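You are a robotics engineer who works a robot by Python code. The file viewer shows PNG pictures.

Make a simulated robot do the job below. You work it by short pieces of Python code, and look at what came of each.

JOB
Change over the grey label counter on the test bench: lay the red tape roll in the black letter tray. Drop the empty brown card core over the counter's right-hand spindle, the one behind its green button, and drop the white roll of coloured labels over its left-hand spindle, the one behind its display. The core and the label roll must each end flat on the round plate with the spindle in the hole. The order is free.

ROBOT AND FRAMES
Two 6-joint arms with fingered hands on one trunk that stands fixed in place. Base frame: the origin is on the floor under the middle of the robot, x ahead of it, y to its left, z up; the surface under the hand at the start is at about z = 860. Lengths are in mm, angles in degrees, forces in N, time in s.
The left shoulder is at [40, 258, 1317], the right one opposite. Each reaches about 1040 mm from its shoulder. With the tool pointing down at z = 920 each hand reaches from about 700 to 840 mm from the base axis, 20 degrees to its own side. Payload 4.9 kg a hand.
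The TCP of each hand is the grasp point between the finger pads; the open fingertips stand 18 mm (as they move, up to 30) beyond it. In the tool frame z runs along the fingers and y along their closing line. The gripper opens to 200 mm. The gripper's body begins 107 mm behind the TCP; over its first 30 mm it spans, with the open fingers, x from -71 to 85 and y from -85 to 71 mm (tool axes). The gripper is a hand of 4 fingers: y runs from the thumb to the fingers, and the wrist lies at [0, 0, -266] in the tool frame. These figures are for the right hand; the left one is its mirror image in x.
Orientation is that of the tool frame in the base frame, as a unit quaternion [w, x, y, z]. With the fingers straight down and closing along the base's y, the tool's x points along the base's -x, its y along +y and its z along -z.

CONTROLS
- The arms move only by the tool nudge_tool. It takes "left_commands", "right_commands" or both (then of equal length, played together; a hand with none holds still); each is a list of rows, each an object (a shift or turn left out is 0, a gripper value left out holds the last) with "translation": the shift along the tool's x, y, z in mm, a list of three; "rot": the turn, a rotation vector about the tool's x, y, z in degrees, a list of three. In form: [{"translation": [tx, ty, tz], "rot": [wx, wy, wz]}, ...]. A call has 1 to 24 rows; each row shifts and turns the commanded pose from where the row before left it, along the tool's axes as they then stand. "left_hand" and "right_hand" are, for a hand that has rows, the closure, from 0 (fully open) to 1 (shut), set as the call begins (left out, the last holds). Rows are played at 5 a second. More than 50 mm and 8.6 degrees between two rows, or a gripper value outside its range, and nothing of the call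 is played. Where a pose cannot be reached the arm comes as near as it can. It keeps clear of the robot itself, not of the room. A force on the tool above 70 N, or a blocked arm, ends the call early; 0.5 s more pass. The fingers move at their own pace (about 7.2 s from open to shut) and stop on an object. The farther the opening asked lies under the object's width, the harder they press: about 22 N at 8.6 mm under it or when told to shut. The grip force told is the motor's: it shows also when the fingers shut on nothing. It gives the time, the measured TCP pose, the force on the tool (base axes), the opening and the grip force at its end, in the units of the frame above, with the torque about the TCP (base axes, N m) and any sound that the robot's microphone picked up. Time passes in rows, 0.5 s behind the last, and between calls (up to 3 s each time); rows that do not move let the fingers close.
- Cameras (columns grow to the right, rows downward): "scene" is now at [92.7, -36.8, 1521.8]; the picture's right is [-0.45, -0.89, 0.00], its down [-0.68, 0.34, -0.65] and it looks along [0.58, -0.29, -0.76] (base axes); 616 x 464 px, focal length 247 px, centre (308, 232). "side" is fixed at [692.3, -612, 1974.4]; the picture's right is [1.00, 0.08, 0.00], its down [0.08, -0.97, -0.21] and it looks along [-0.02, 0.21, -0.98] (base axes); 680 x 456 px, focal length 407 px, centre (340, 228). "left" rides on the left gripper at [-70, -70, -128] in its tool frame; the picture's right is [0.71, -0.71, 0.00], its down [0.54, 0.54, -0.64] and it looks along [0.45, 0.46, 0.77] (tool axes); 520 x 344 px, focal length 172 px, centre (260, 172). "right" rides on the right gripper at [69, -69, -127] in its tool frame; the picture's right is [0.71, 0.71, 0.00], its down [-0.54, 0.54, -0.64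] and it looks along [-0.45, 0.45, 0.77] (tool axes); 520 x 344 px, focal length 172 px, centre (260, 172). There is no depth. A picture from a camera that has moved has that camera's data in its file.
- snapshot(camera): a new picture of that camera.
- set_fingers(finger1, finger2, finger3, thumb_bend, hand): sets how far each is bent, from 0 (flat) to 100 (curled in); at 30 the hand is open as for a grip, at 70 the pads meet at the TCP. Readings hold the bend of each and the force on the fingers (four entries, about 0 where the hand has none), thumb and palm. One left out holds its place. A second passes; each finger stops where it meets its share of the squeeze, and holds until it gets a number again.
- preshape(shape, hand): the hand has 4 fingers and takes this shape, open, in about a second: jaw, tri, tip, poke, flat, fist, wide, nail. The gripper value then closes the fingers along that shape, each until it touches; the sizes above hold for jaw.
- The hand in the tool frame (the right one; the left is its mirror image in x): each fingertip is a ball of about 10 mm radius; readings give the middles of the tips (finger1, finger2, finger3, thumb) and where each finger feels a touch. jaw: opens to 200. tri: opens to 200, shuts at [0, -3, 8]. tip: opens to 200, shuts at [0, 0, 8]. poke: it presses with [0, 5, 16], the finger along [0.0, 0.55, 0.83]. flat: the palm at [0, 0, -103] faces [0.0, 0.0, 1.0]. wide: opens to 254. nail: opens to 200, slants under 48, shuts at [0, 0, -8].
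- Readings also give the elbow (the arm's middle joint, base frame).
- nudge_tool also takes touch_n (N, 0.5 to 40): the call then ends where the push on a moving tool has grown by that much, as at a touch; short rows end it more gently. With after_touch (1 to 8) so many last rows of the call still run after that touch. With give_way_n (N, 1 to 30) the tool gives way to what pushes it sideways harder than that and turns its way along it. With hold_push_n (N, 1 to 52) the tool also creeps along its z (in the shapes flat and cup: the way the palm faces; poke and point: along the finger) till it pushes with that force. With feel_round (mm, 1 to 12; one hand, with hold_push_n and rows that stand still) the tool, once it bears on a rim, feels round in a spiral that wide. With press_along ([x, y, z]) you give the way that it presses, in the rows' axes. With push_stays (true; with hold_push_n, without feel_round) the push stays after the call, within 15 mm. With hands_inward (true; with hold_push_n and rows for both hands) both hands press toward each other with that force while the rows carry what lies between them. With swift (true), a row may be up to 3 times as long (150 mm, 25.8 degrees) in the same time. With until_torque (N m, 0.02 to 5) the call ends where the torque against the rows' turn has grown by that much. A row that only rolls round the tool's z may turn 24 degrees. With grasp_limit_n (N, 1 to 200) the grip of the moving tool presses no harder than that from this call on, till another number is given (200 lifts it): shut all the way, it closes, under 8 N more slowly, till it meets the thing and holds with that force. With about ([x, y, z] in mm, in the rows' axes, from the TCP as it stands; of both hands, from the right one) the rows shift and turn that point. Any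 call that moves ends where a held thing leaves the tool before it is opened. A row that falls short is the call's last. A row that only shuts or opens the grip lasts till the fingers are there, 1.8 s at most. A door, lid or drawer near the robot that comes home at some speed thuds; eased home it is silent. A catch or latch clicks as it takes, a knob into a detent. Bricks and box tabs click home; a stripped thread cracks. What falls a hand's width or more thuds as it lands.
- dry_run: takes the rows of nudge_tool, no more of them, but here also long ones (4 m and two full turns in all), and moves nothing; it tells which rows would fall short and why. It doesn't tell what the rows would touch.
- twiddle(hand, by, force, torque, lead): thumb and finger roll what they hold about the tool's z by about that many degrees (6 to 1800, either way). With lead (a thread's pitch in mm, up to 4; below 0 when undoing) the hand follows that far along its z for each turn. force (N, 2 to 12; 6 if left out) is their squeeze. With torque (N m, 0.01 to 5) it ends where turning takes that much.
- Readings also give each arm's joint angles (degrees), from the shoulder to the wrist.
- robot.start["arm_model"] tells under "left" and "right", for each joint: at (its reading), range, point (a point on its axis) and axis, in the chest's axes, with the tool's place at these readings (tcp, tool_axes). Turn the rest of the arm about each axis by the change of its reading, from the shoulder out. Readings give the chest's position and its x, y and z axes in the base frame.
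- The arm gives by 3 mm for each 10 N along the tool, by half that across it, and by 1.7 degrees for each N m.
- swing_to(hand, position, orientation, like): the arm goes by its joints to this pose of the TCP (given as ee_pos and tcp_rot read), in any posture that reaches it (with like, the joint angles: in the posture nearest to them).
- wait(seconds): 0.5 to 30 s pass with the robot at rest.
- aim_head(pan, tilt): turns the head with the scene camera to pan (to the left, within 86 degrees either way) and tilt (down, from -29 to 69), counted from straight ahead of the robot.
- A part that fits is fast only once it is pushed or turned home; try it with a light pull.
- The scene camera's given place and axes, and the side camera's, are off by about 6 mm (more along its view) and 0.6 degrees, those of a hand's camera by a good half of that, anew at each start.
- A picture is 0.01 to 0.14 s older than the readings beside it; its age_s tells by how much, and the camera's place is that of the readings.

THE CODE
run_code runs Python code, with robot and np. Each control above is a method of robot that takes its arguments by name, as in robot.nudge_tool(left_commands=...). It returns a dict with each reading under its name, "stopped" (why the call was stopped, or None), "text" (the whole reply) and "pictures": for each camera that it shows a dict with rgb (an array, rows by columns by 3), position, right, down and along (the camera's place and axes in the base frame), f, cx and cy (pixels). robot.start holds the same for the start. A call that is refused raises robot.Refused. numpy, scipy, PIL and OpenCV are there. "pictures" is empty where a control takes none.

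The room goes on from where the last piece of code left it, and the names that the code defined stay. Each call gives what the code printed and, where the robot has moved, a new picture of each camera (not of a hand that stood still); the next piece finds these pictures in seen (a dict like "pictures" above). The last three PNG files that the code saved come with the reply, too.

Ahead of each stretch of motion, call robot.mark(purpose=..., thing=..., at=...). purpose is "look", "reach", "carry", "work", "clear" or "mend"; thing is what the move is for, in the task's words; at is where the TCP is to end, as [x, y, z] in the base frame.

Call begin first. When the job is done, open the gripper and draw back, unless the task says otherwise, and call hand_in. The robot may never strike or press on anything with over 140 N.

Request:
begin()

```text
The code runs in /workdir/runs/start0.
t: 0.0
left_ee_pos: [732.7, -37.4, 1195.2]
left_tcp_rot: [0.0, 0.262, 0.965, 0.0]
left_ft_force: [0.5, 0.8, 0.4]
left_wrist_torque: [-0.01, 0.02, -0.03]
left_finger_gap: 199.8
left_finger_force: 0.1
left_shape: jaw
left_bend: [30.0, 30.0, 30.0, 30.0]
left_finger forces: [0.0, 0.1, 0.1, 0.1, 0.0, 0.0]
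left_fingertips: [[-109.5, -0.2, 7.6], [-0.5, 110.7, 8.4], [110.0, 0.1, 7.8], [0.0, -110.0, 7.5]]
left_joint angles: [87.9, -23.3, 0.0, 24.6, 59.3, -148.0, 142.7]
left_elbow: [385.2, 110.3, 1336.5]
right_ee_pos: [435.7, -497.1, 1258.5]
right_tcp_rot: [0.0, 0.263, 0.965, 0.0]
right_ft_force: [-0.5, 0.4, 0.3]
right_wrist_torque: [-0.05, -0.01, -0.03]
right_finger_gap: 200.1
right_finger_force: 0.1
right_shape: jaw
right_bend: [30.0, 30.0, 30.0, 30.0]
right_finger forces: [0.0, 0.1, 0.1, 0.1, 0.0, 0.0]
right_fingertips: [[109.4, -0.1, 8.2], [-0.2, 109.3, 7.9], [-108.7, -0.2, 7.6], [0.1, -110.0, 7.7]]
right_joint angles: [8.0, 122.2, 0.0, 107.9, -91.1, 107.1, 101.4]
right_elbow: [46.0, -573.7, 1518.2]
chest position: [-1.7, -0.0, 1316.6]
chest axes: [[1.0, 0.0, 0.0], [0.0, 1.0, 0.0], [0.0, 0.0, 1.0]]
head pan, tilt: [-26.8, 49.2]
at 0 s; pictures: scene, right, left, side
```

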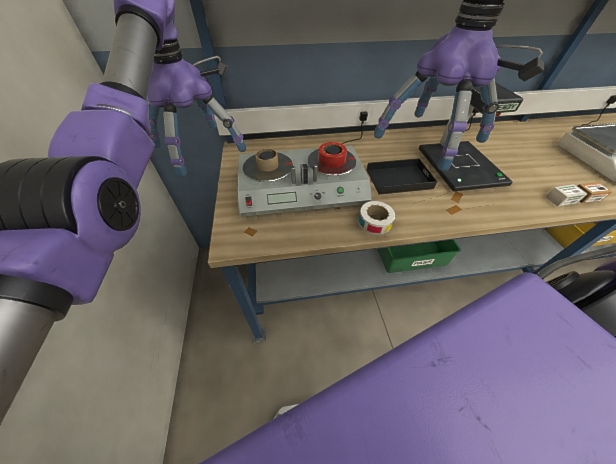

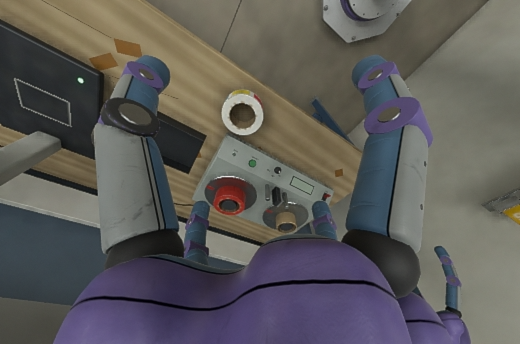

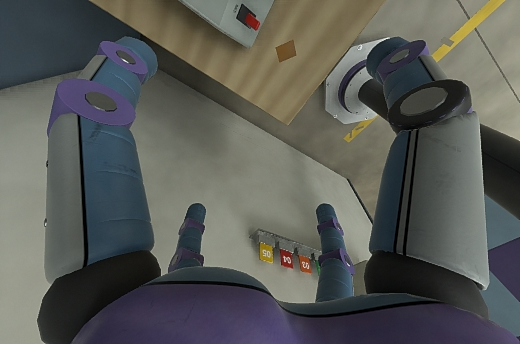

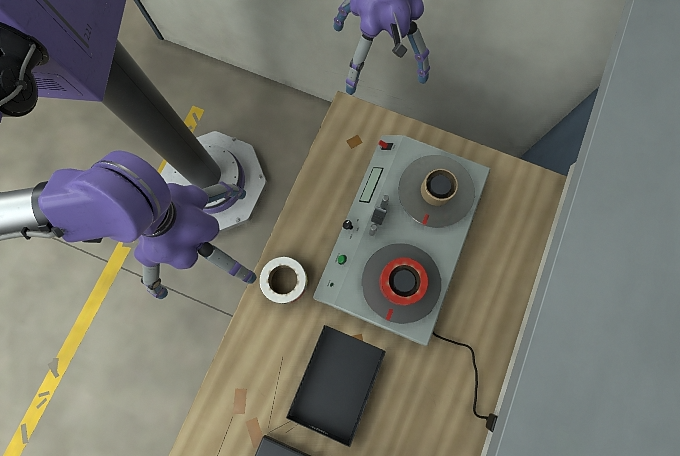

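```python
from PIL import Image
import json
st = robot.start
print(st.keys())
P0 = st['pictures']
for k,v in P0.items():
    print(k, {a:(b if a!='rgb' else b.shape) for a,b in v.items()})
print(json.dumps(st['arm_model'], default=str))
def crop(pic, box, s, name):
    im = Image.fromarray(np.asarray(pic['rgb']).astype(np.uint8)).crop(box)
    im = im.resize((int(im.width*s), int(im.height*s)), Image.BICUBIC)
    im.save(name)
crop(P0['side'], (240,120,520,360), 4, 'a.png')
crop(P0['scene'], (220,120,450,250), 5, 'b.png')
crop(P0['right'], (170,70,370,250), 5, 'c.png')
```

```text
dict_keys(['stopped', 'text', 't', 'left_ee_pos', 'left_tcp_rot', 'left_ft_force', 'left_wrist_torque', 'left_finger_gap', 'left_finger_force', 'left_shape', 'left_bend', 'left_finger forces', 'left_fingertips', 'left_joint angles', 'left_elbow', 'right_ee_pos', 'right_tcp_rot', 'right_ft_force', 'right_wrist_torque', 'right_finger_gap', 'right_finger_force', 'right_shape', 'right_bend', 'right_finger forces', 'right_fingertips', 'right_joint angles', 'right_elbow', 'chest position', 'chest axes', 'head pan, tilt', 'pictures', 'arm_model'])
scene {'position': array([  92.7,  -36.8, 1521.8]), 'right': array([-0.4515, -0.8923,  0.    ]), 'down': array([-0.6759,  0.342 , -0.6528]), 'along': array([ 0.5825, -0.2948, -0.7575]), 'f': 247.3, 'cx': 308.0, 'cy': 232.0, 'age_s': 0.033, 'rgb': (464, 616, 3)}
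right {'position': array([ 341.7, -521.5, 1387.5]), 'right': array([-2.501e-01,  9.683e-01,  6.000e-04]), 'down': array([0.7415, 0.1911, 0.6433]), 'along': array([ 0.6227,  0.1613, -0.7657]), 'f': 172.5, 'cx': 260.0, 'cy': 172.0, 'age_s': 0.017, 'rgb': (344, 520, 3)}
left {'position': array([ 758.5, -132.7, 1322. ]), 'right': array([-9.679e-01, -2.515e-01, -8.000e-04]), 'down': array([-0.1932,  0.7413,  0.6428]), 'along': array([-0.1611,  0.6223, -0.7661]), 'f': 172.5, 'cx': 260.0, 'cy': 172.0, 'age_s': 0.036, 'rgb': (344, 520, 3)}
side {'position': array([ 692.3, -612. , 1974.4]), 'right': array([0.997 , 0.0774, 0.    ]), 'down': array([ 0.0756, -0.9737, -0.2148]), 'along': array([-0.0166,  0.2141, -0.9767]), 'f': 407.1, 'cx': 340.0, 'cy': 228.0, 'age_s': 0.061, 'rgb': (456, 680, 3)}
{"left": {"at": [87.93, -23.26, 0.0, 24.62, 59.33, -148.05, 142.68], "range": [[-66.0, 170.0], [-23.0, 147.0], [0.0, 0.0], [2.0, 144.0], [-164.0, 164.0], [-164.0, 164.0], [-172.0, 172.0]], "point": [[40.0, 181.6, 0.0], [40.0, 258.1, 0.0], [142.8, 213.9, -3.7], [383.8, 110.7, 20.4], [503.4, 59.6, 39.3], [733.3, -37.5, 143.8], [733.3, -37.5, 88.8]], "axis": [[0.0, -1.0, 0.0], [0.0361, 0.0, 0.9993], [0.0, 0.0, 0.0], [-0.3947, -0.9187, 0.0142], [-0.8497, 0.359, -0.3862], [-0.8598, -0.1037, 0.5], [-0.0002, 0.0, 1.0]], "slides": [false, false, false, false, false, false, false], "tcp": [733.3, -37.5, -121.9], "tool_axes": [[-0.8622, 0.5067, -0.0002], [0.5067, 0.8622, 0.0001], [0.0002, 0.0, -1.0]]}, "right": {"at": [8.01, 122.18, 0.0, 107.88, -91.09, 107.13, 101.43], "range": [[-66.0, 170.0], [-23.0, 147.0], [0.0, 0.0], [2.0, 144.0], [-164.0, 164.0], [-164.0, 164.0], [-172.0, 172.0]], "point": [[40.0, -181.7, 0.0], [40.0, -258.1, 0.0], [31.7, -352.9, 59.0], [44.8, -574.0, 201.3], [175.3, -567.3, 215.5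], [436.4, -497.0, 207.5], [436.4, -497.0, 152.5]], "axis": [[0.0, -1.0, 0.0], [-0.9903, 0.0, -0.1393], [0.0, 0.0, 0.0], [-0.1179, 0.5325, 0.8382], [0.9652, 0.2599, -0.0293], [0.2826, 0.8186, -0.5], [0.0, 0.0002, -1.0]], "slides": [false, false, false, false, false, false, false], "tcp": [436.4, -496.9, -58.2], "tool_axes": [[-0.8618, 0.5072, 0.0001], [0.5072, 0.8618, 0.0001], [0.0, 0.0002, -1.0]]}}
at 0 s; pictures: a.png, b.png, c.png
```

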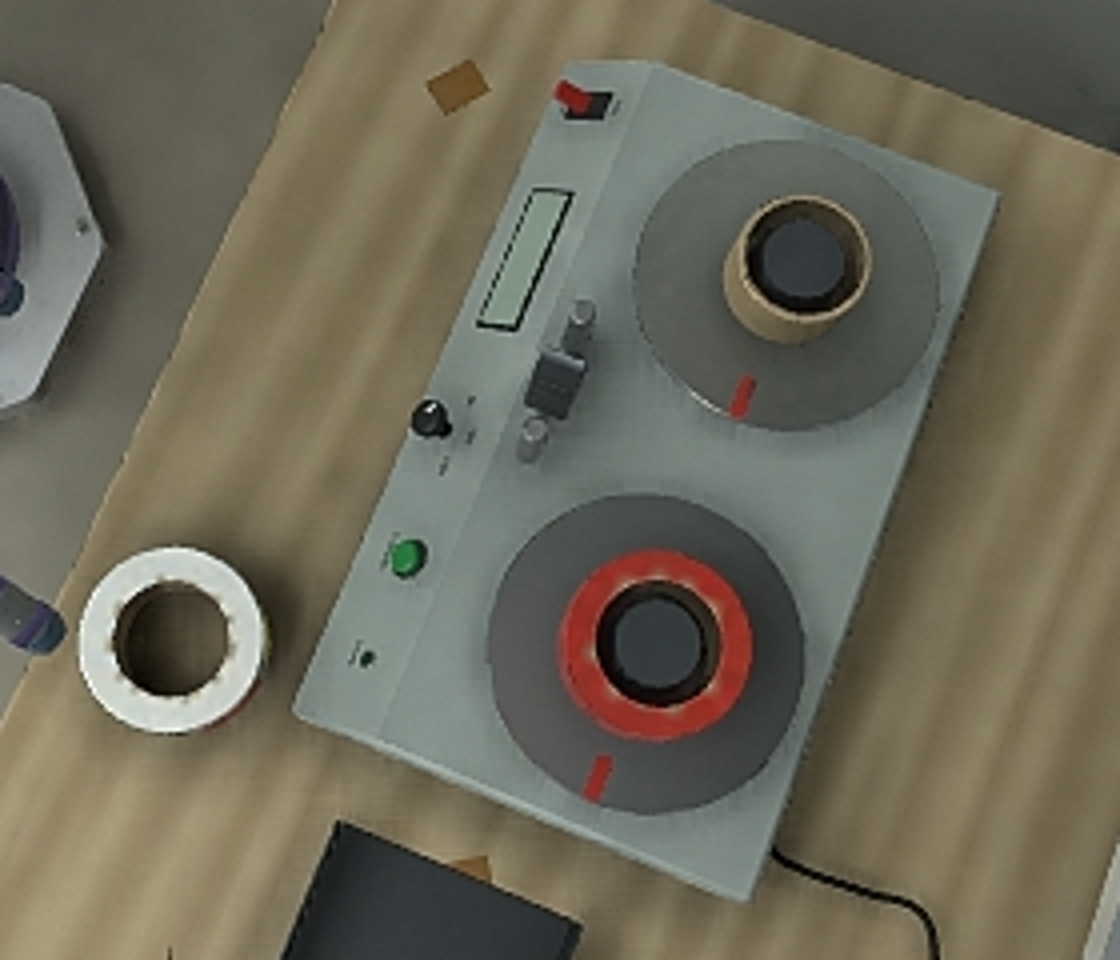

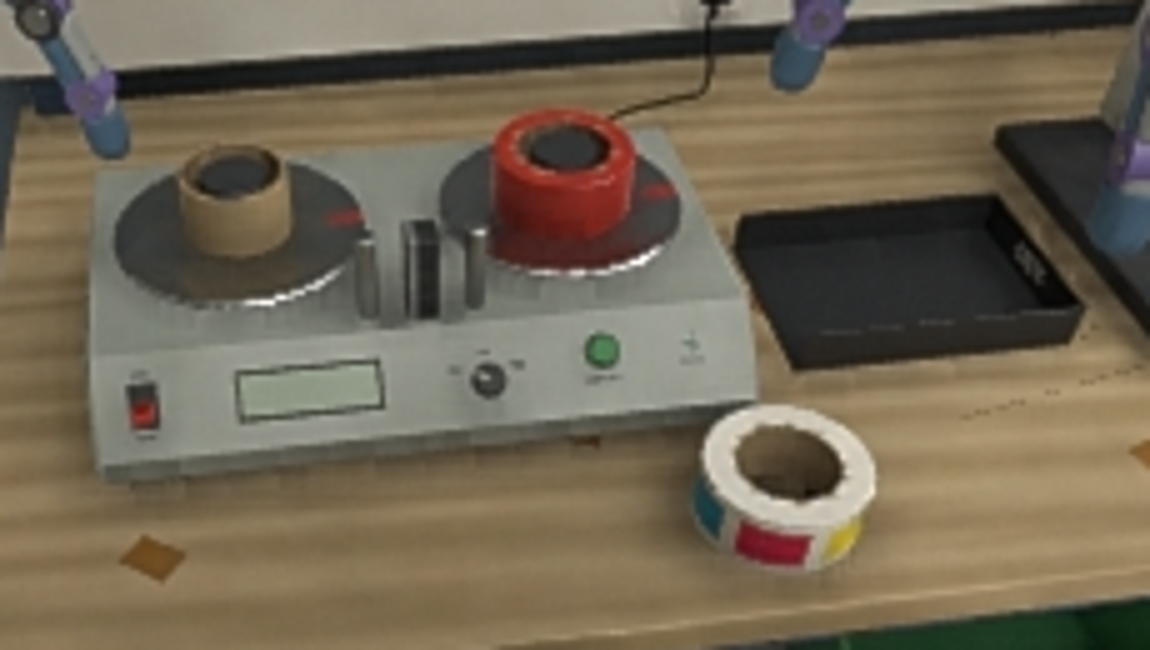

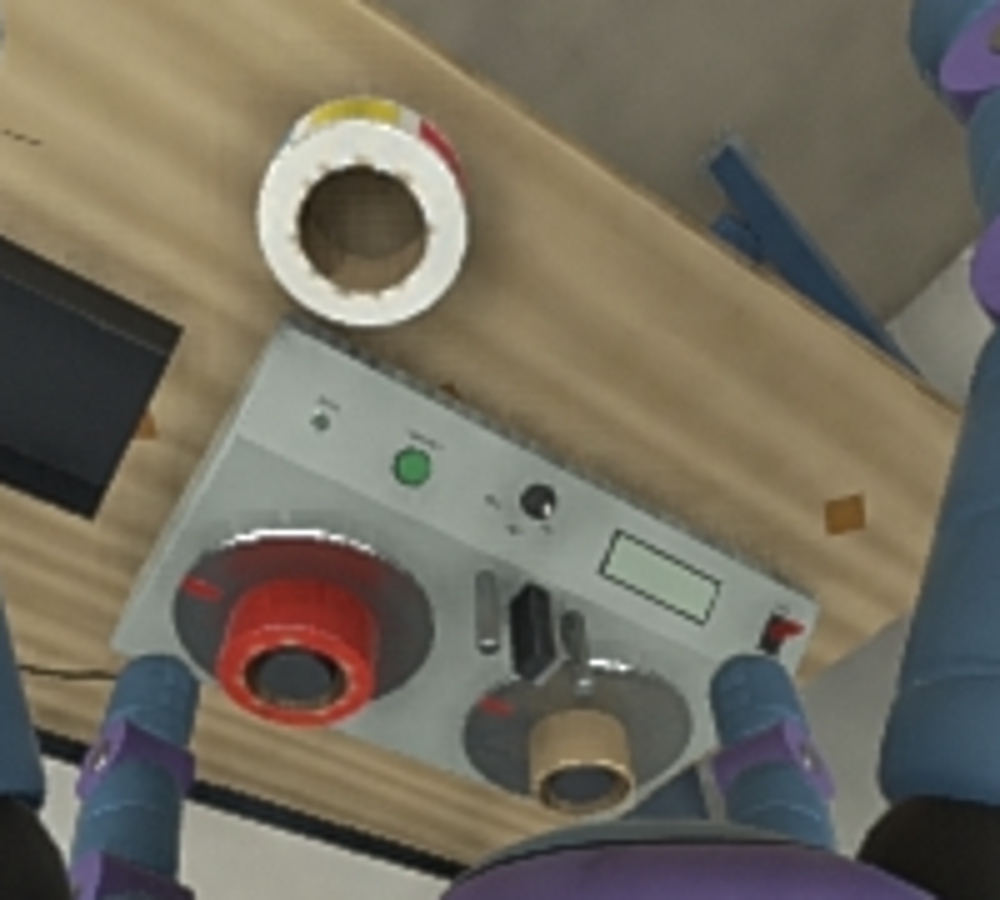

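```python
from scipy.spatial.transform import Rotation as Rot
from scipy.optimize import least_squares
import cv2
def ray(p,u,v):
    d = np.array(p['along'])+ (u-p['cx'])/p['f']*np.array(p['right']) + (v-p['cy'])/p['f']*np.array(p['down'])
    return np.array(p['position'],float), d/np.linalg.norm(d)
def proj(p,X):
    d=np.asarray(X,float)-np.array(p['position'])
    z=d@np.array(p['along'])
    return np.stack([p['cx']+p['f']*(d@np.array(p['right']))/z, p['cy']+p['f']*(d@np.array(p['down']))/z],-1)
def onz(p,u,v,z):
    o,d=ray(p,u,v); return o+d*(z-o[2])/d[2]
def tri(rs):
    A=np.zeros((3,3));b=np.zeros(3)
    for o,d in rs:
        M=np.eye(3)-np.outer(d,d);A+=M;b+=M@o
    X=np.linalg.solve(A,b)
    return X,[round(float(np.linalg.norm(np.cross(X-o,d))),1) for o,d in rs]
org={'side':(240,120,4),'scene':(220,120,5),'right':(170,70,5)}
F={
'green':dict(side=(407,558),scene=(602,350),right=(411,466)),
'spR':dict(side=(657,643),scene=(567,148),right=(294,675)),
'spL':dict(side=(802,260),scene=(233,175),right=(582,787)),
'white':dict(side=(173,639),scene=(789,465),right=(363,225)),
'd1':dict(side=(535,188),scene=(241,422),right=(720,583)),
'd2':dict(side=(574,192),scene=(236,372),right=(708,624)),
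'd3':dict(side=(517,331),scene=(380,360),right=(600,573)),
'd4':dict(side=(477,326),scene=(384,407),right=(617,531)),
'patch':dict(side=(458,87),scene=(153,557),right=(845,514)),
'markR':dict(side=(598,778),scene=(660,191),right=(202,588)),
'markL':dict(side=(742,396),scene=(345,218),right=(494,706)),
'led':dict(side=(367,658),scene=(691,343),right=(321,422)),
'cornerBR':dict(side=(748,900),scene=(664,130),right=(113,645)),
'trayFL':dict(side=(338,822),right=(183,327)),
'trayBL':dict(side=(582,926),scene=(738,216),right=(94,519)),
}
FP={n:{c:(org[c][0]+u/org[c][2],org[c][1]+v/org[c][2]) for c,(u,v) in f.items()} for n,f in F.items()}
for n,f in FP.items():
    X,e=tri([ray(P0[c],*uv) for c,uv in f.items()])
    print(n,X.round(1),e)
crop(P0['side'], (250,300,430,456), 6, 'a.png')
crop(P0['scene'], (340,130,520,250), 6, 'b.png')
crop(P0['left'], (160,0,400,140), 4, 'c.png')
```

```text
green [ 682.5 -464.5  929. ] [3.2, 5.3, 4.9]
spR [ 833.3 -514.5  999.1] [5.1, 7.6, 6.9]
spL [ 914.  -269.3 1000.1] [4.5, 5.6, 5.3]
white [ 534.9 -526.6  912.4] [3.3, 6.6, 5.8]
d1 [ 749.9 -201.8  910.3] [4.7, 5.7, 2.8]
d2 [ 773.7 -210.   934.9] [5.3, 5.7, 5.7]
d3 [ 742.1 -309.6  933.4] [4.6, 6.2, 5.0]
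d4 [ 717.1 -301.5  911.2] [3.5, 5.2, 4.1]
patch [ 692.4 -110.3  866.7] [3.6, 3.9, 2.7]
markR [ 808.8 -592.2  953.2] [5.2, 7.8, 9.4]
markL [ 888.6 -348.2  953.6] [4.4, 5.9, 4.9]
led [ 662.2 -529.3  927.3] [3.5, 6.4, 6.6]
cornerBR [ 904.3 -658.4  940.7] [5.7, 10.3, 11.0]
trayFL [ 654.5 -630.5  865.3] [5.5, 5.5]
trayBL [ 810.7 -682.9  900.9] [4.8, 7.6, 9.9]
at 0 s; pictures: a.png, b.png, c.png
```

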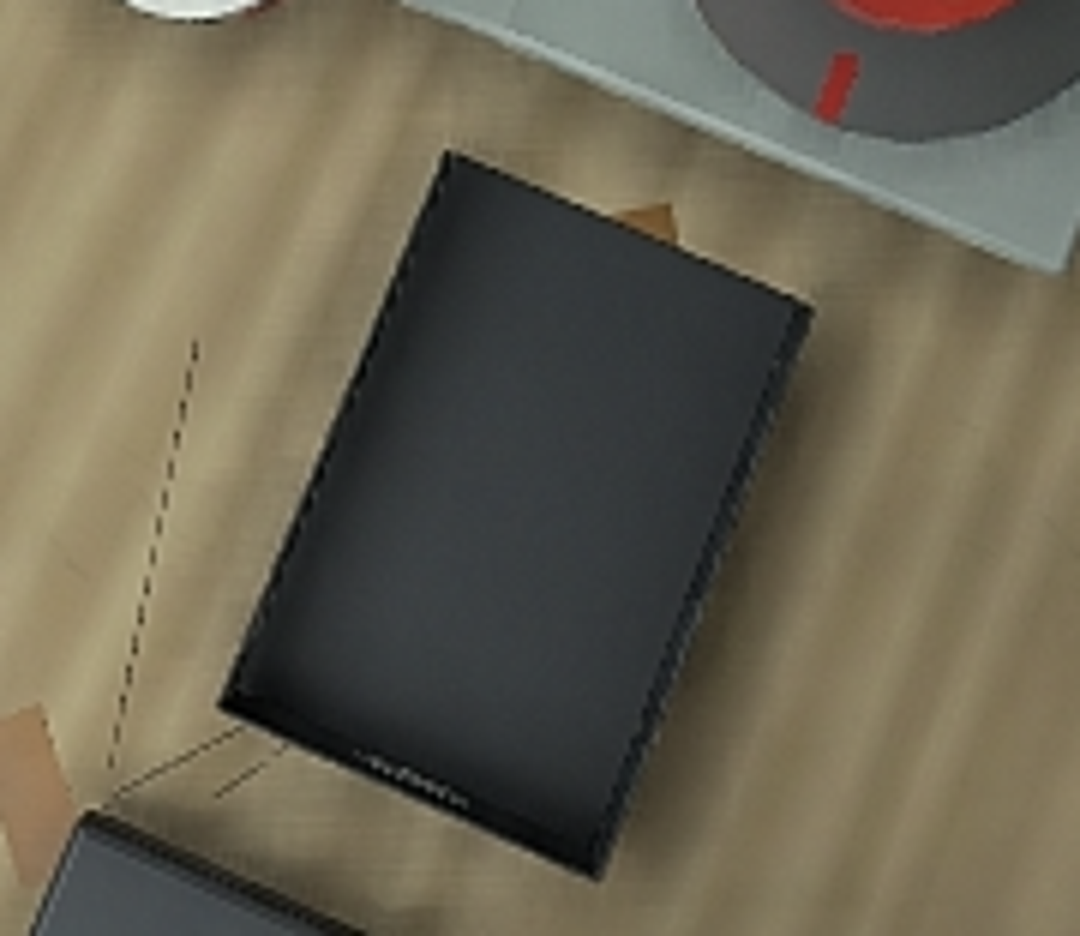

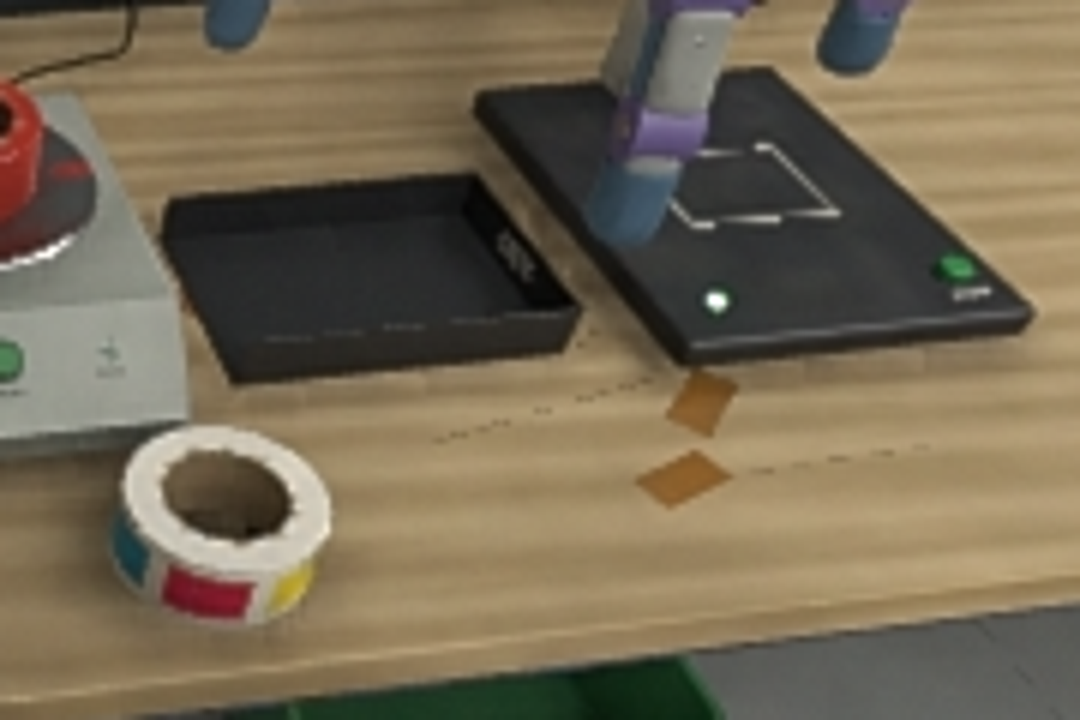

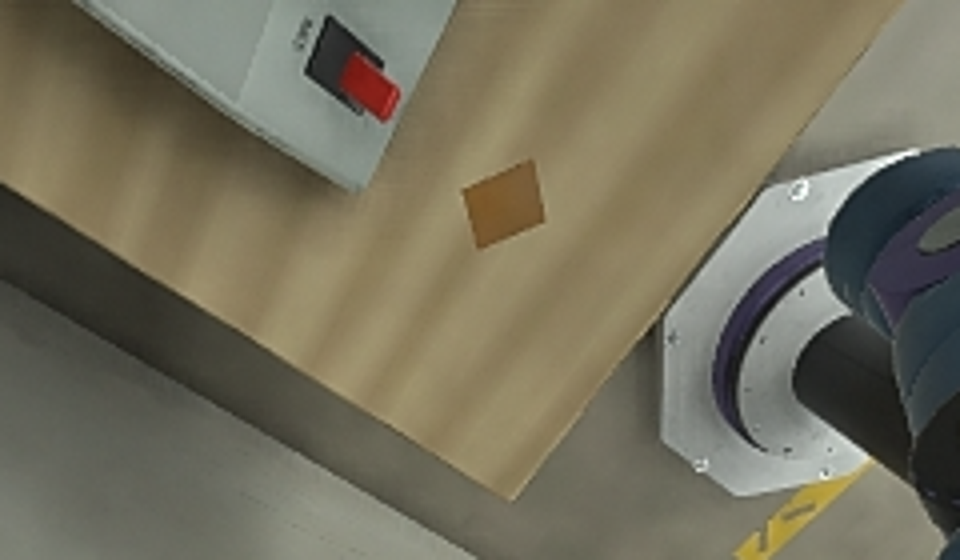

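```python
from PIL import ImageDraw
def qR(q): return Rot.from_quat([q[1],q[2],q[3],q[0]]).as_matrix()
def tipsW(r,h='right'):
    return np.array(r[h+'_ee_pos'])+np.array(r[h+'_fingertips'])@qR(r[h+'_tcp_rot']).T
def view(pic, box, s, name=None, pts=(), curves=(), balls=(), cam=None, gamma=1.0):
    cam=cam or pic
    a=np.asarray(pic['rgb']).astype(np.float32)
    if gamma!=1: a=255*(a/255)**gamma
    im = Image.fromarray(a.astype(np.uint8)).crop(box)
    im = im.resize((int(im.width*s), int(im.height*s)), Image.BICUBIC)
    d=ImageDraw.Draw(im)
    T=lambda X:(proj(cam,X)-np.array(box[:2]))*s
    for X in pts:
        u,v=T(X); d.line([u-5,v,u+5,v],fill=(0,255,0)); d.line([u,v-5,u,v+5],fill=(0,255,0))
    for C in curves:
        for u,v in T(C): d.ellipse([u-1,v-1,u+1,v+1],fill=(0,255,255))
    for X,r in balls:
        n=np.array(X)-cam['position']; n/=np.linalg.norm(n); e1=np.cross(n,[0.3,0.5,0.1]); e1/=np.linalg.norm(e1); e2=np.cross(n,e1)
        t=np.linspace(0,2*np.pi,24,endpoint=False)
        for u,v in T(X+r*(np.outer(np.cos(t),e1)+np.outer(np.sin(t),e2))): d.ellipse([u-1,v-1,u+1,v+1],fill=(255,255,0))
    if name: im.save(name)
    return im
B=[(x,10) for x in np.vstack([tipsW(st,'right'),tipsW(st,'left')])]
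def hcat(ims,name):
    W=sum(i.width for i in ims);H=max(i.height for i in ims); o=Image.new('RGB',(W,H)); x=0
    for i in ims: o.paste(i,(x,0)); x+=i.width
    o.save(name)
hcat([view(P0['side'],(130,170,280,310),5,balls=B),view(P0['side'],(320,0,450,110),5,balls=B)],'a.png')
hcat([view(P0['scene'],(140,80,270,190),5,balls=B),view(P0['scene'],(360,60,510,190),5,balls=B)],'b.png')
view(P0['right'],(0,0,520,344),2.5,'c.png',balls=B)
for c in ['side','scene','right']:
    print(c, proj(P0[c],np.array([b[0] for b in B])).round(1).tolist())
```

```text
side [[157.1, 208.0], [240.7, 193.9], [251.0, 276.0], [163.8, 291.8], [421.0, 76.6], [406.3, 15.4], [337.5, 26.0], [350.3, 88.2]]
scene [[439.0, 163.9], [374.5, 133.4], [414.4, 112.9], [476.7, 136.5], [208.2, 126.6], [151.8, 146.0], [176.3, 173.4], [236.9, 148.6]]
right [[373.2, 64.7], [321.4, 208.2], [198.7, 208.1], [145.5, 64.2], [356.5, 275.0], [407.3, 274.8], [442.2, 250.8], [379.0, 251.0]]
at 0 s; pictures: a.png, b.png, c.png
```

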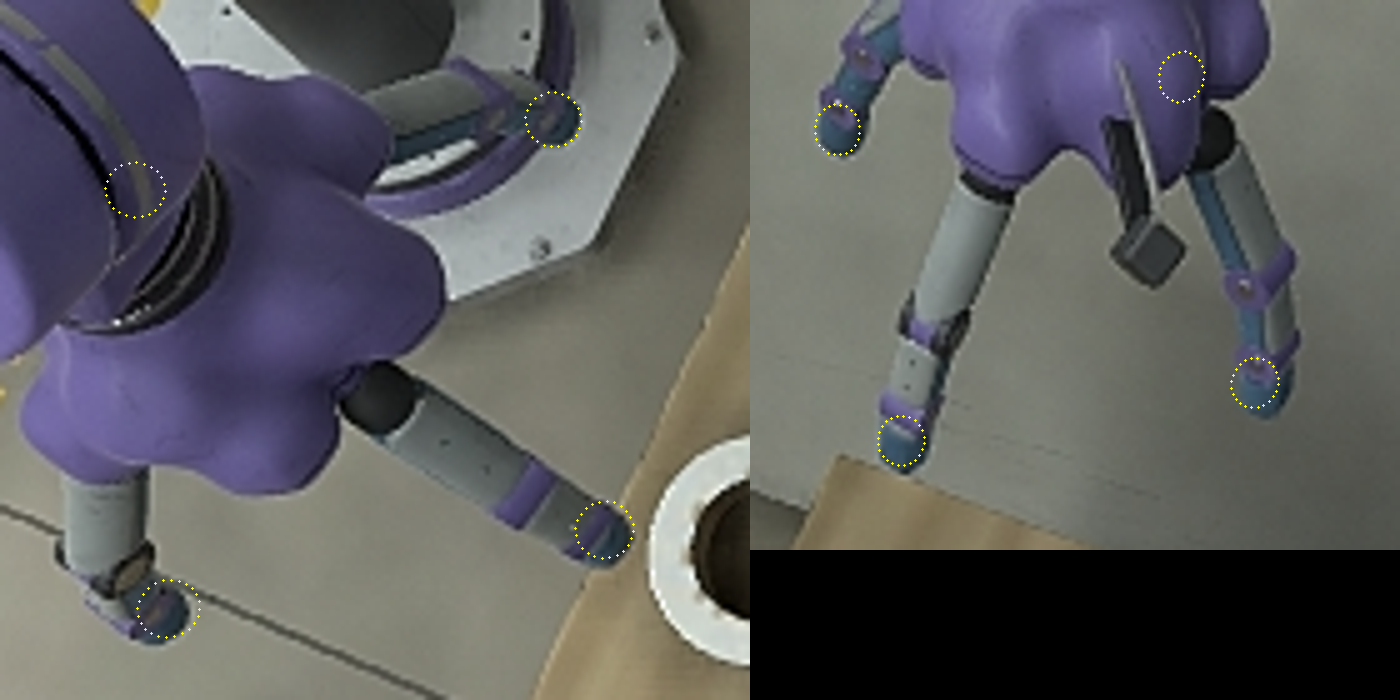

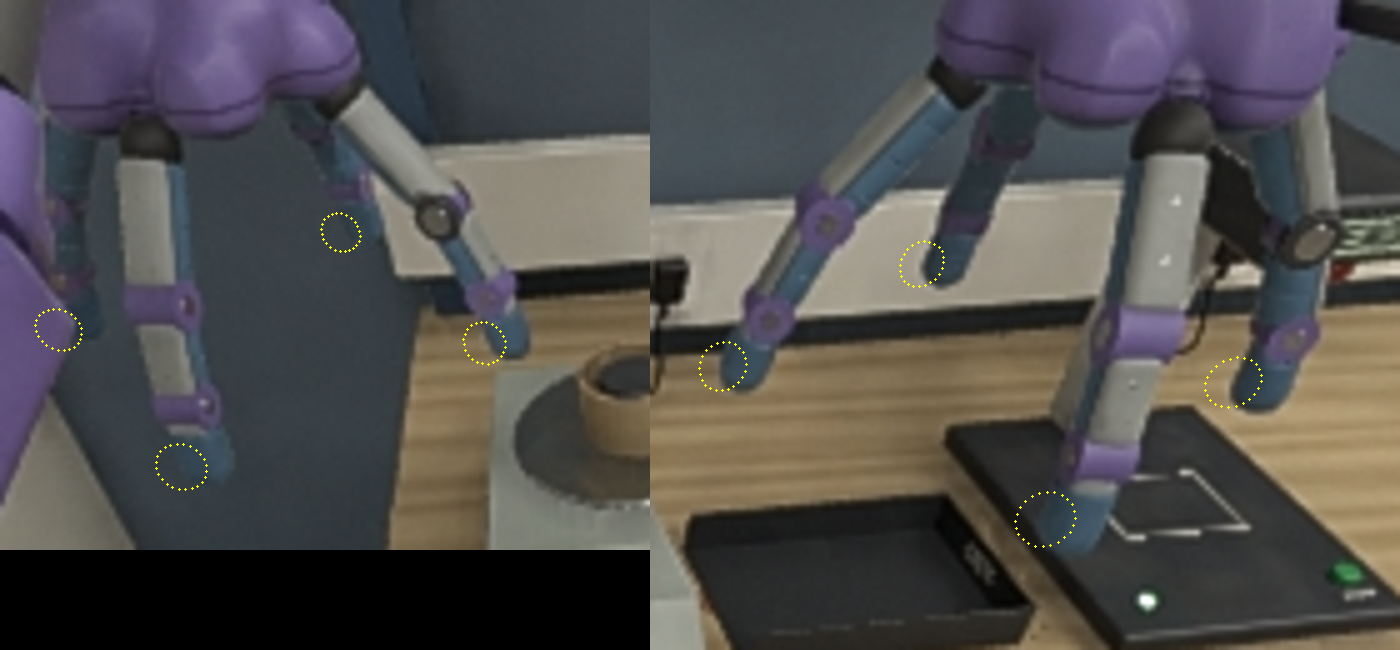

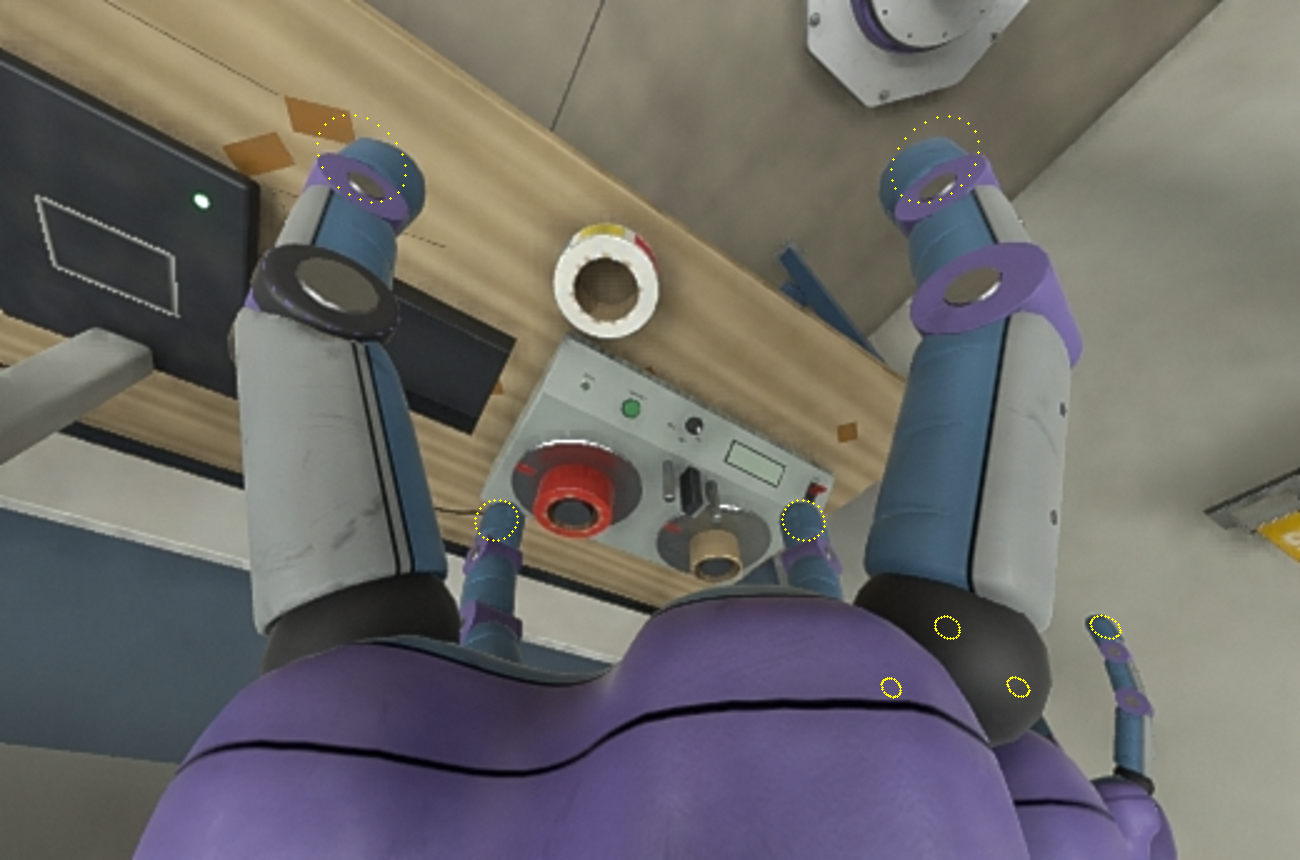

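```python
def corr(p,c):
    # c: 3 shift, 3 rot(deg), in the camera's own axes
    A=np.stack([p['right'],p['down'],p['along']],1).astype(float)
    U,_,Vt=np.linalg.svd(A);A=U@Vt
    A2=A@Rot.from_rotvec(np.radians(c[3:6])).as_matrix()
    q=dict(p); q['position']=np.array(p['position'])+A@c[:3]; q['right'],q['down'],q['along']=A2.T
    return q
CAMS=['side','scene','right','left']
tR=tipsW(st,'right'); tL=tipsW(st,'left')
known=[]  # (cam, pic, X, uv, sigma)
def addk(c,p,X,o,s,uv,sg=0.7): known.append((c,p,np.array(X),np.array(o)+np.array(uv)/s,sg))
for X,uv in [(tR[1],(555,122)),(tR[2],(601,540)),(tR[3],(160,615))]: addk('side',P0['side'],X,(130,170),5,uv)
for X,uv in [(tL[0],(512,390)),(tL[2],(88,135)),(tL[3],(153,446))]: addk('side',P0['side'],X,(320,0),5,uv)
for X,uv in zip(tL,[(366,223),(84,316),(207,460),(508,338)]): addk('scene',P0['scene'],X,(140,80),5,uv)
for X,uv in zip(tR,[(423,526),(94,368),(294,265),(609,386)]): addk('scene',P0['scene'],X,(360,60),5,uv)
for X,uv,sg in zip(list(tR)+[tL[2]],[(923,180),(802,522),(501,522),(381,181),(1102,626)],[2,0.8,0.8,2,1]): addk('right',P0['right'],X,(0,0),2.5,uv,sg)
obs={n:[(c,P0[c],np.array(uv),0.5) for c,uv in f.items()] for n,f in FP.items() if n not in('trayFL',)}
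obs['patch'].append(('left',P0['left'],np.array([160+505/4,204/4]),0.5))
obs['p2']=[('side',P0['side'],np.array([253.5,431]),1.5),('scene',P0['scene'],np.array([340+703/6,130+402/6]),0.5),('right',P0['right'],np.array([258/2.5,153/2.5]),0.6)]
obs['p3']=[('side',P0['side'],np.array([240,401]),1),('scene',P0['scene'],np.array([340+684/6,130+479/6]),0.5),('right',P0['right'],np.array([322/2.5,120/2.5]),0.7)]
obs['led2']=[('scene',P0['scene'],np.array([340+716/6,130+300/6]),0.4),('right',P0['right'],np.array([202/2.5,201/2.5]),0.4)]
obs['tcorner']=[('side',P0['side'],np.array([337.5,91]),1),('scene',P0['scene'],np.array([208,263]),1),('left',P0['left'],np.array([160+513/4,500/4]),0.7)]
obs['cFL']=[('side',P0['side'],np.array([240+568/4,120+62/4]),0.7),('right',P0['right'],np.array([170+818/5,70+603/5]),0.7),('left',P0['left'],np.array([160+360/4,191/4]),0.7)]
tablepts=['patch','p2','p3','tcorner']
CC={c:np.zeros(6) for c in CAMS}
def BA():
    global CC,XX,zt
    names=list(obs)
    x0=np.concatenate([CC[c] for c in CAMS]+[tri([ray(corr(p,CC[c]),*uv) for c,p,uv,s in obs[n]])[0] for n in names]+[[860]])
    def res(x):
        cc={c:x[6*i:6*i+6] for i,c in enumerate(CAMS)}; r=[]; cache={}
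        def g(c,p):
            if id(p) not in cache: cache[id(p)]=corr(p,cc[c])
            return cache[id(p)]
        for c in CAMS:
            k=1 if c in('side','scene') else 0.6
            r+=list(cc[c]/(k*np.array([5,5,8,.5,.5,.5])))
        for c,p,X,uv,sg in known: r+=list((proj(g(c,p),X)-uv)/sg)
        for i,n in enumerate(names):
            X=x[24+3*i:27+3*i]
            for c,p,uv,sg in obs[n]: r+=list((proj(g(c,p),X)-uv)/sg)
            if n in tablepts: r.append((X[2]-x[-1])/0.7)
        r.append((x[-1]-860)/5)
        return np.array(r)
    s=least_squares(res,x0,loss='soft_l1')
    CC={c:s.x[6*i:6*i+6] for i,c in enumerate(CAMS)}
    XX={n:s.x[24+3*i:27+3*i] for i,n in enumerate(names)}; zt=s.x[-1]
    print('rms',np.sqrt(np.mean(s.fun**2)),'max',abs(s.fun).max(),'table',zt)
    for c in CAMS: print(c,CC[c].round(2))
    for n in names: print(n,XX[n].round(1))
BA()
```

```text
rms 0.4692320134385333 max 1.4443181314109261 table 859.6241468786944
side [-0.36 -0.96  5.48  0.16  0.02 -0.29]
scene [-5.17 -1.92 -2.14 -0.35 -0.35 -0.54]
right [-0.45 -1.62 -5.95  0.08 -0.11  0.08]
left [-1.52  2.03  4.36 -0.19 -0.1  -0.05]
green [ 685.9 -460.3  922.3]
spR [ 838.6 -509.7  993.2]
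spL [ 918.3 -261.9  993.9]
white [ 537.3 -523.7  905.7]
d1 [ 752.8 -193.9  903.1]
d2 [ 777.5 -202.5  927.6]
d3 [ 745.8 -303.2  926.1]
d4 [ 720.2 -295.2  903.9]
patch [ 694.1 -102.1  859.6]
markR [ 813.8 -589.   946.7]
markL [ 893.1 -341.2  947. ]
led [ 665.7 -526.   920.8]
cornerBR [ 910.6 -654.8  933.8]
trayBL [ 815.3 -680.3  894.5]
p2 [ 503.6 -902.9  859.7]
p3 [ 456.7 -833.3  859.6]
led2 [ 554.9 -949.1  893.4]
tcorner [628.9  59.5 859.6]
cFL [771.5 -89.7 884.4]
at 0 s; pictures: none, as the robot has not moved
```

```python
from scipy.ndimage import map_coordinates, gaussian_filter1d
def circ(x,y,z,r,n=60,a0=0,a1=360,nrm=None):
    t=np.radians(np.linspace(a0,a1,n,endpoint=False))
    P=np.stack([r*np.cos(t),r*np.sin(t),0*t],1)
    if nrm is not None: P=Rot.from_rotvec(np.radians([nrm[0],nrm[1],0])).apply(P)
    return P+np.array([x,y,z])
def C(c,p): return corr(p,CC[c])
def edges(cam,P3,w=2.0,thr=8):
    uv=proj(cam,P3); tg=np.gradient(uv,axis=0); tg/=np.linalg.norm(tg,axis=1)[:,None]; nn=np.stack([tg[:,1],-tg[:,0]],1)
    s=np.arange(-w-1,w+1.01,0.1); a=np.asarray(cam['rgb']).astype(float); out=[]
    for p,n in zip(uv,nn):
        q=p+np.outer(s,n)
        pr=np.stack([map_coordinates(a[...,k],[q[:,1]-.5,q[:,0]-.5],order=1,mode='nearest') for k in range(3)],1)
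        g=np.linalg.norm(gaussian_filter1d(pr,5,axis=0,order=1),axis=1)*10
        g2=g[10:-10]; i=g2.argmax()
        if 0<i<len(g2)-1 and g2[i]>thr: out.append(q[10+i])
    return np.array(out).reshape(-1,2)
def cdist(cam,P3,E):
    uv=proj(cam,P3); tg=np.roll(uv,-1,0)-np.roll(uv,1,0); tg/=np.linalg.norm(tg,axis=1)[:,None]; nn=np.stack([tg[:,1],-tg[:,0]],1)
    i=np.linalg.norm(E[:,None]-uv[None],axis=2).argmin(1)
    return ((E-uv[i])*nn[i]).sum(1)
def fitc(cams,x0,ws=(2,1.5,1),fix=None,arcs=None,thr=8):
    x=np.array(x0,float)
    for w in ws:
        Es=[edges(c,circ(*x,n=72,a0=(arcs[i][0] if arcs else 0),a1=(arcs[i][1] if arcs else 360)),w,thr) for i,c in enumerate(cams)]
        def res(y):
            r=[cdist(c,circ(*y,n=720),E) for c,E in zip(cams,Es) if len(E)]
            if fix: r.append(np.array([(y[k]-v)*100 for k,v in fix.items()]))
            return np.concatenate(r)
        s=least_squares(res,x,loss='soft_l1',f_scale=0.25,diff_step=None); x=s.x
    return x.round(1), round(float(np.median(abs(s.fun))),2), [len(E) for E in Es]
c3=[C(c,P0[c]) for c in ['side','scene','right']]
G={}
for n,x0 in dict(white_o=(537,-524,906,61),white_i=(537,-524,906,38),red_o=(838,-510,996,57),red_i=(838,-510,996,38),core_o=(920,-262,998,42),plateR=(838,-510,947,102),plateL=(918,-262,947,102),spR=(838.6,-509.7,993,27),spL=(918,-262,993,27)).items():
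    G[n],e,k=fitc(c3,x0); print(n,G[n],e,k)
cv=[circ(*g) for g in G.values()]
view(c3[0],(250,140,490,340),5,'a.png',curves=cv)
view(c3[1],(230,130,410,245),7,'b.png',curves=cv)
view(c3[2],(190,80,330,245),6,'c.png',curves=cv)
```

```text
white_o [ 537.3 -523.5  908.8   60. ] 0.19 [72, 69, 70]
white_i [ 537.9 -523.3  910.1   37.5] 0.19 [72, 72, 70]
red_o [ 838.5 -509.7  993.8   56.5] 0.18 [67, 67, 68]
red_i [ 839.7 -509.   994.5   37.1] 0.2 [72, 71, 72]
core_o [ 919.1 -261.1  997.4   37.4] 0.12 [72, 68, 72]
plateR [ 839.1 -509.   948.    99. ] 0.31 [71, 60, 67]
plateL [ 919.9 -260.3  946.    99.5] 0.27 [64, 63, 64]
spR [ 840.  -508.8  987.    26.3] 0.27 [72, 51, 41]
spL [ 919.6 -260.2  990.8   26.2] 0.3 [68, 59, 57]
at 0 s; pictures: a.png, b.png, c.png
```

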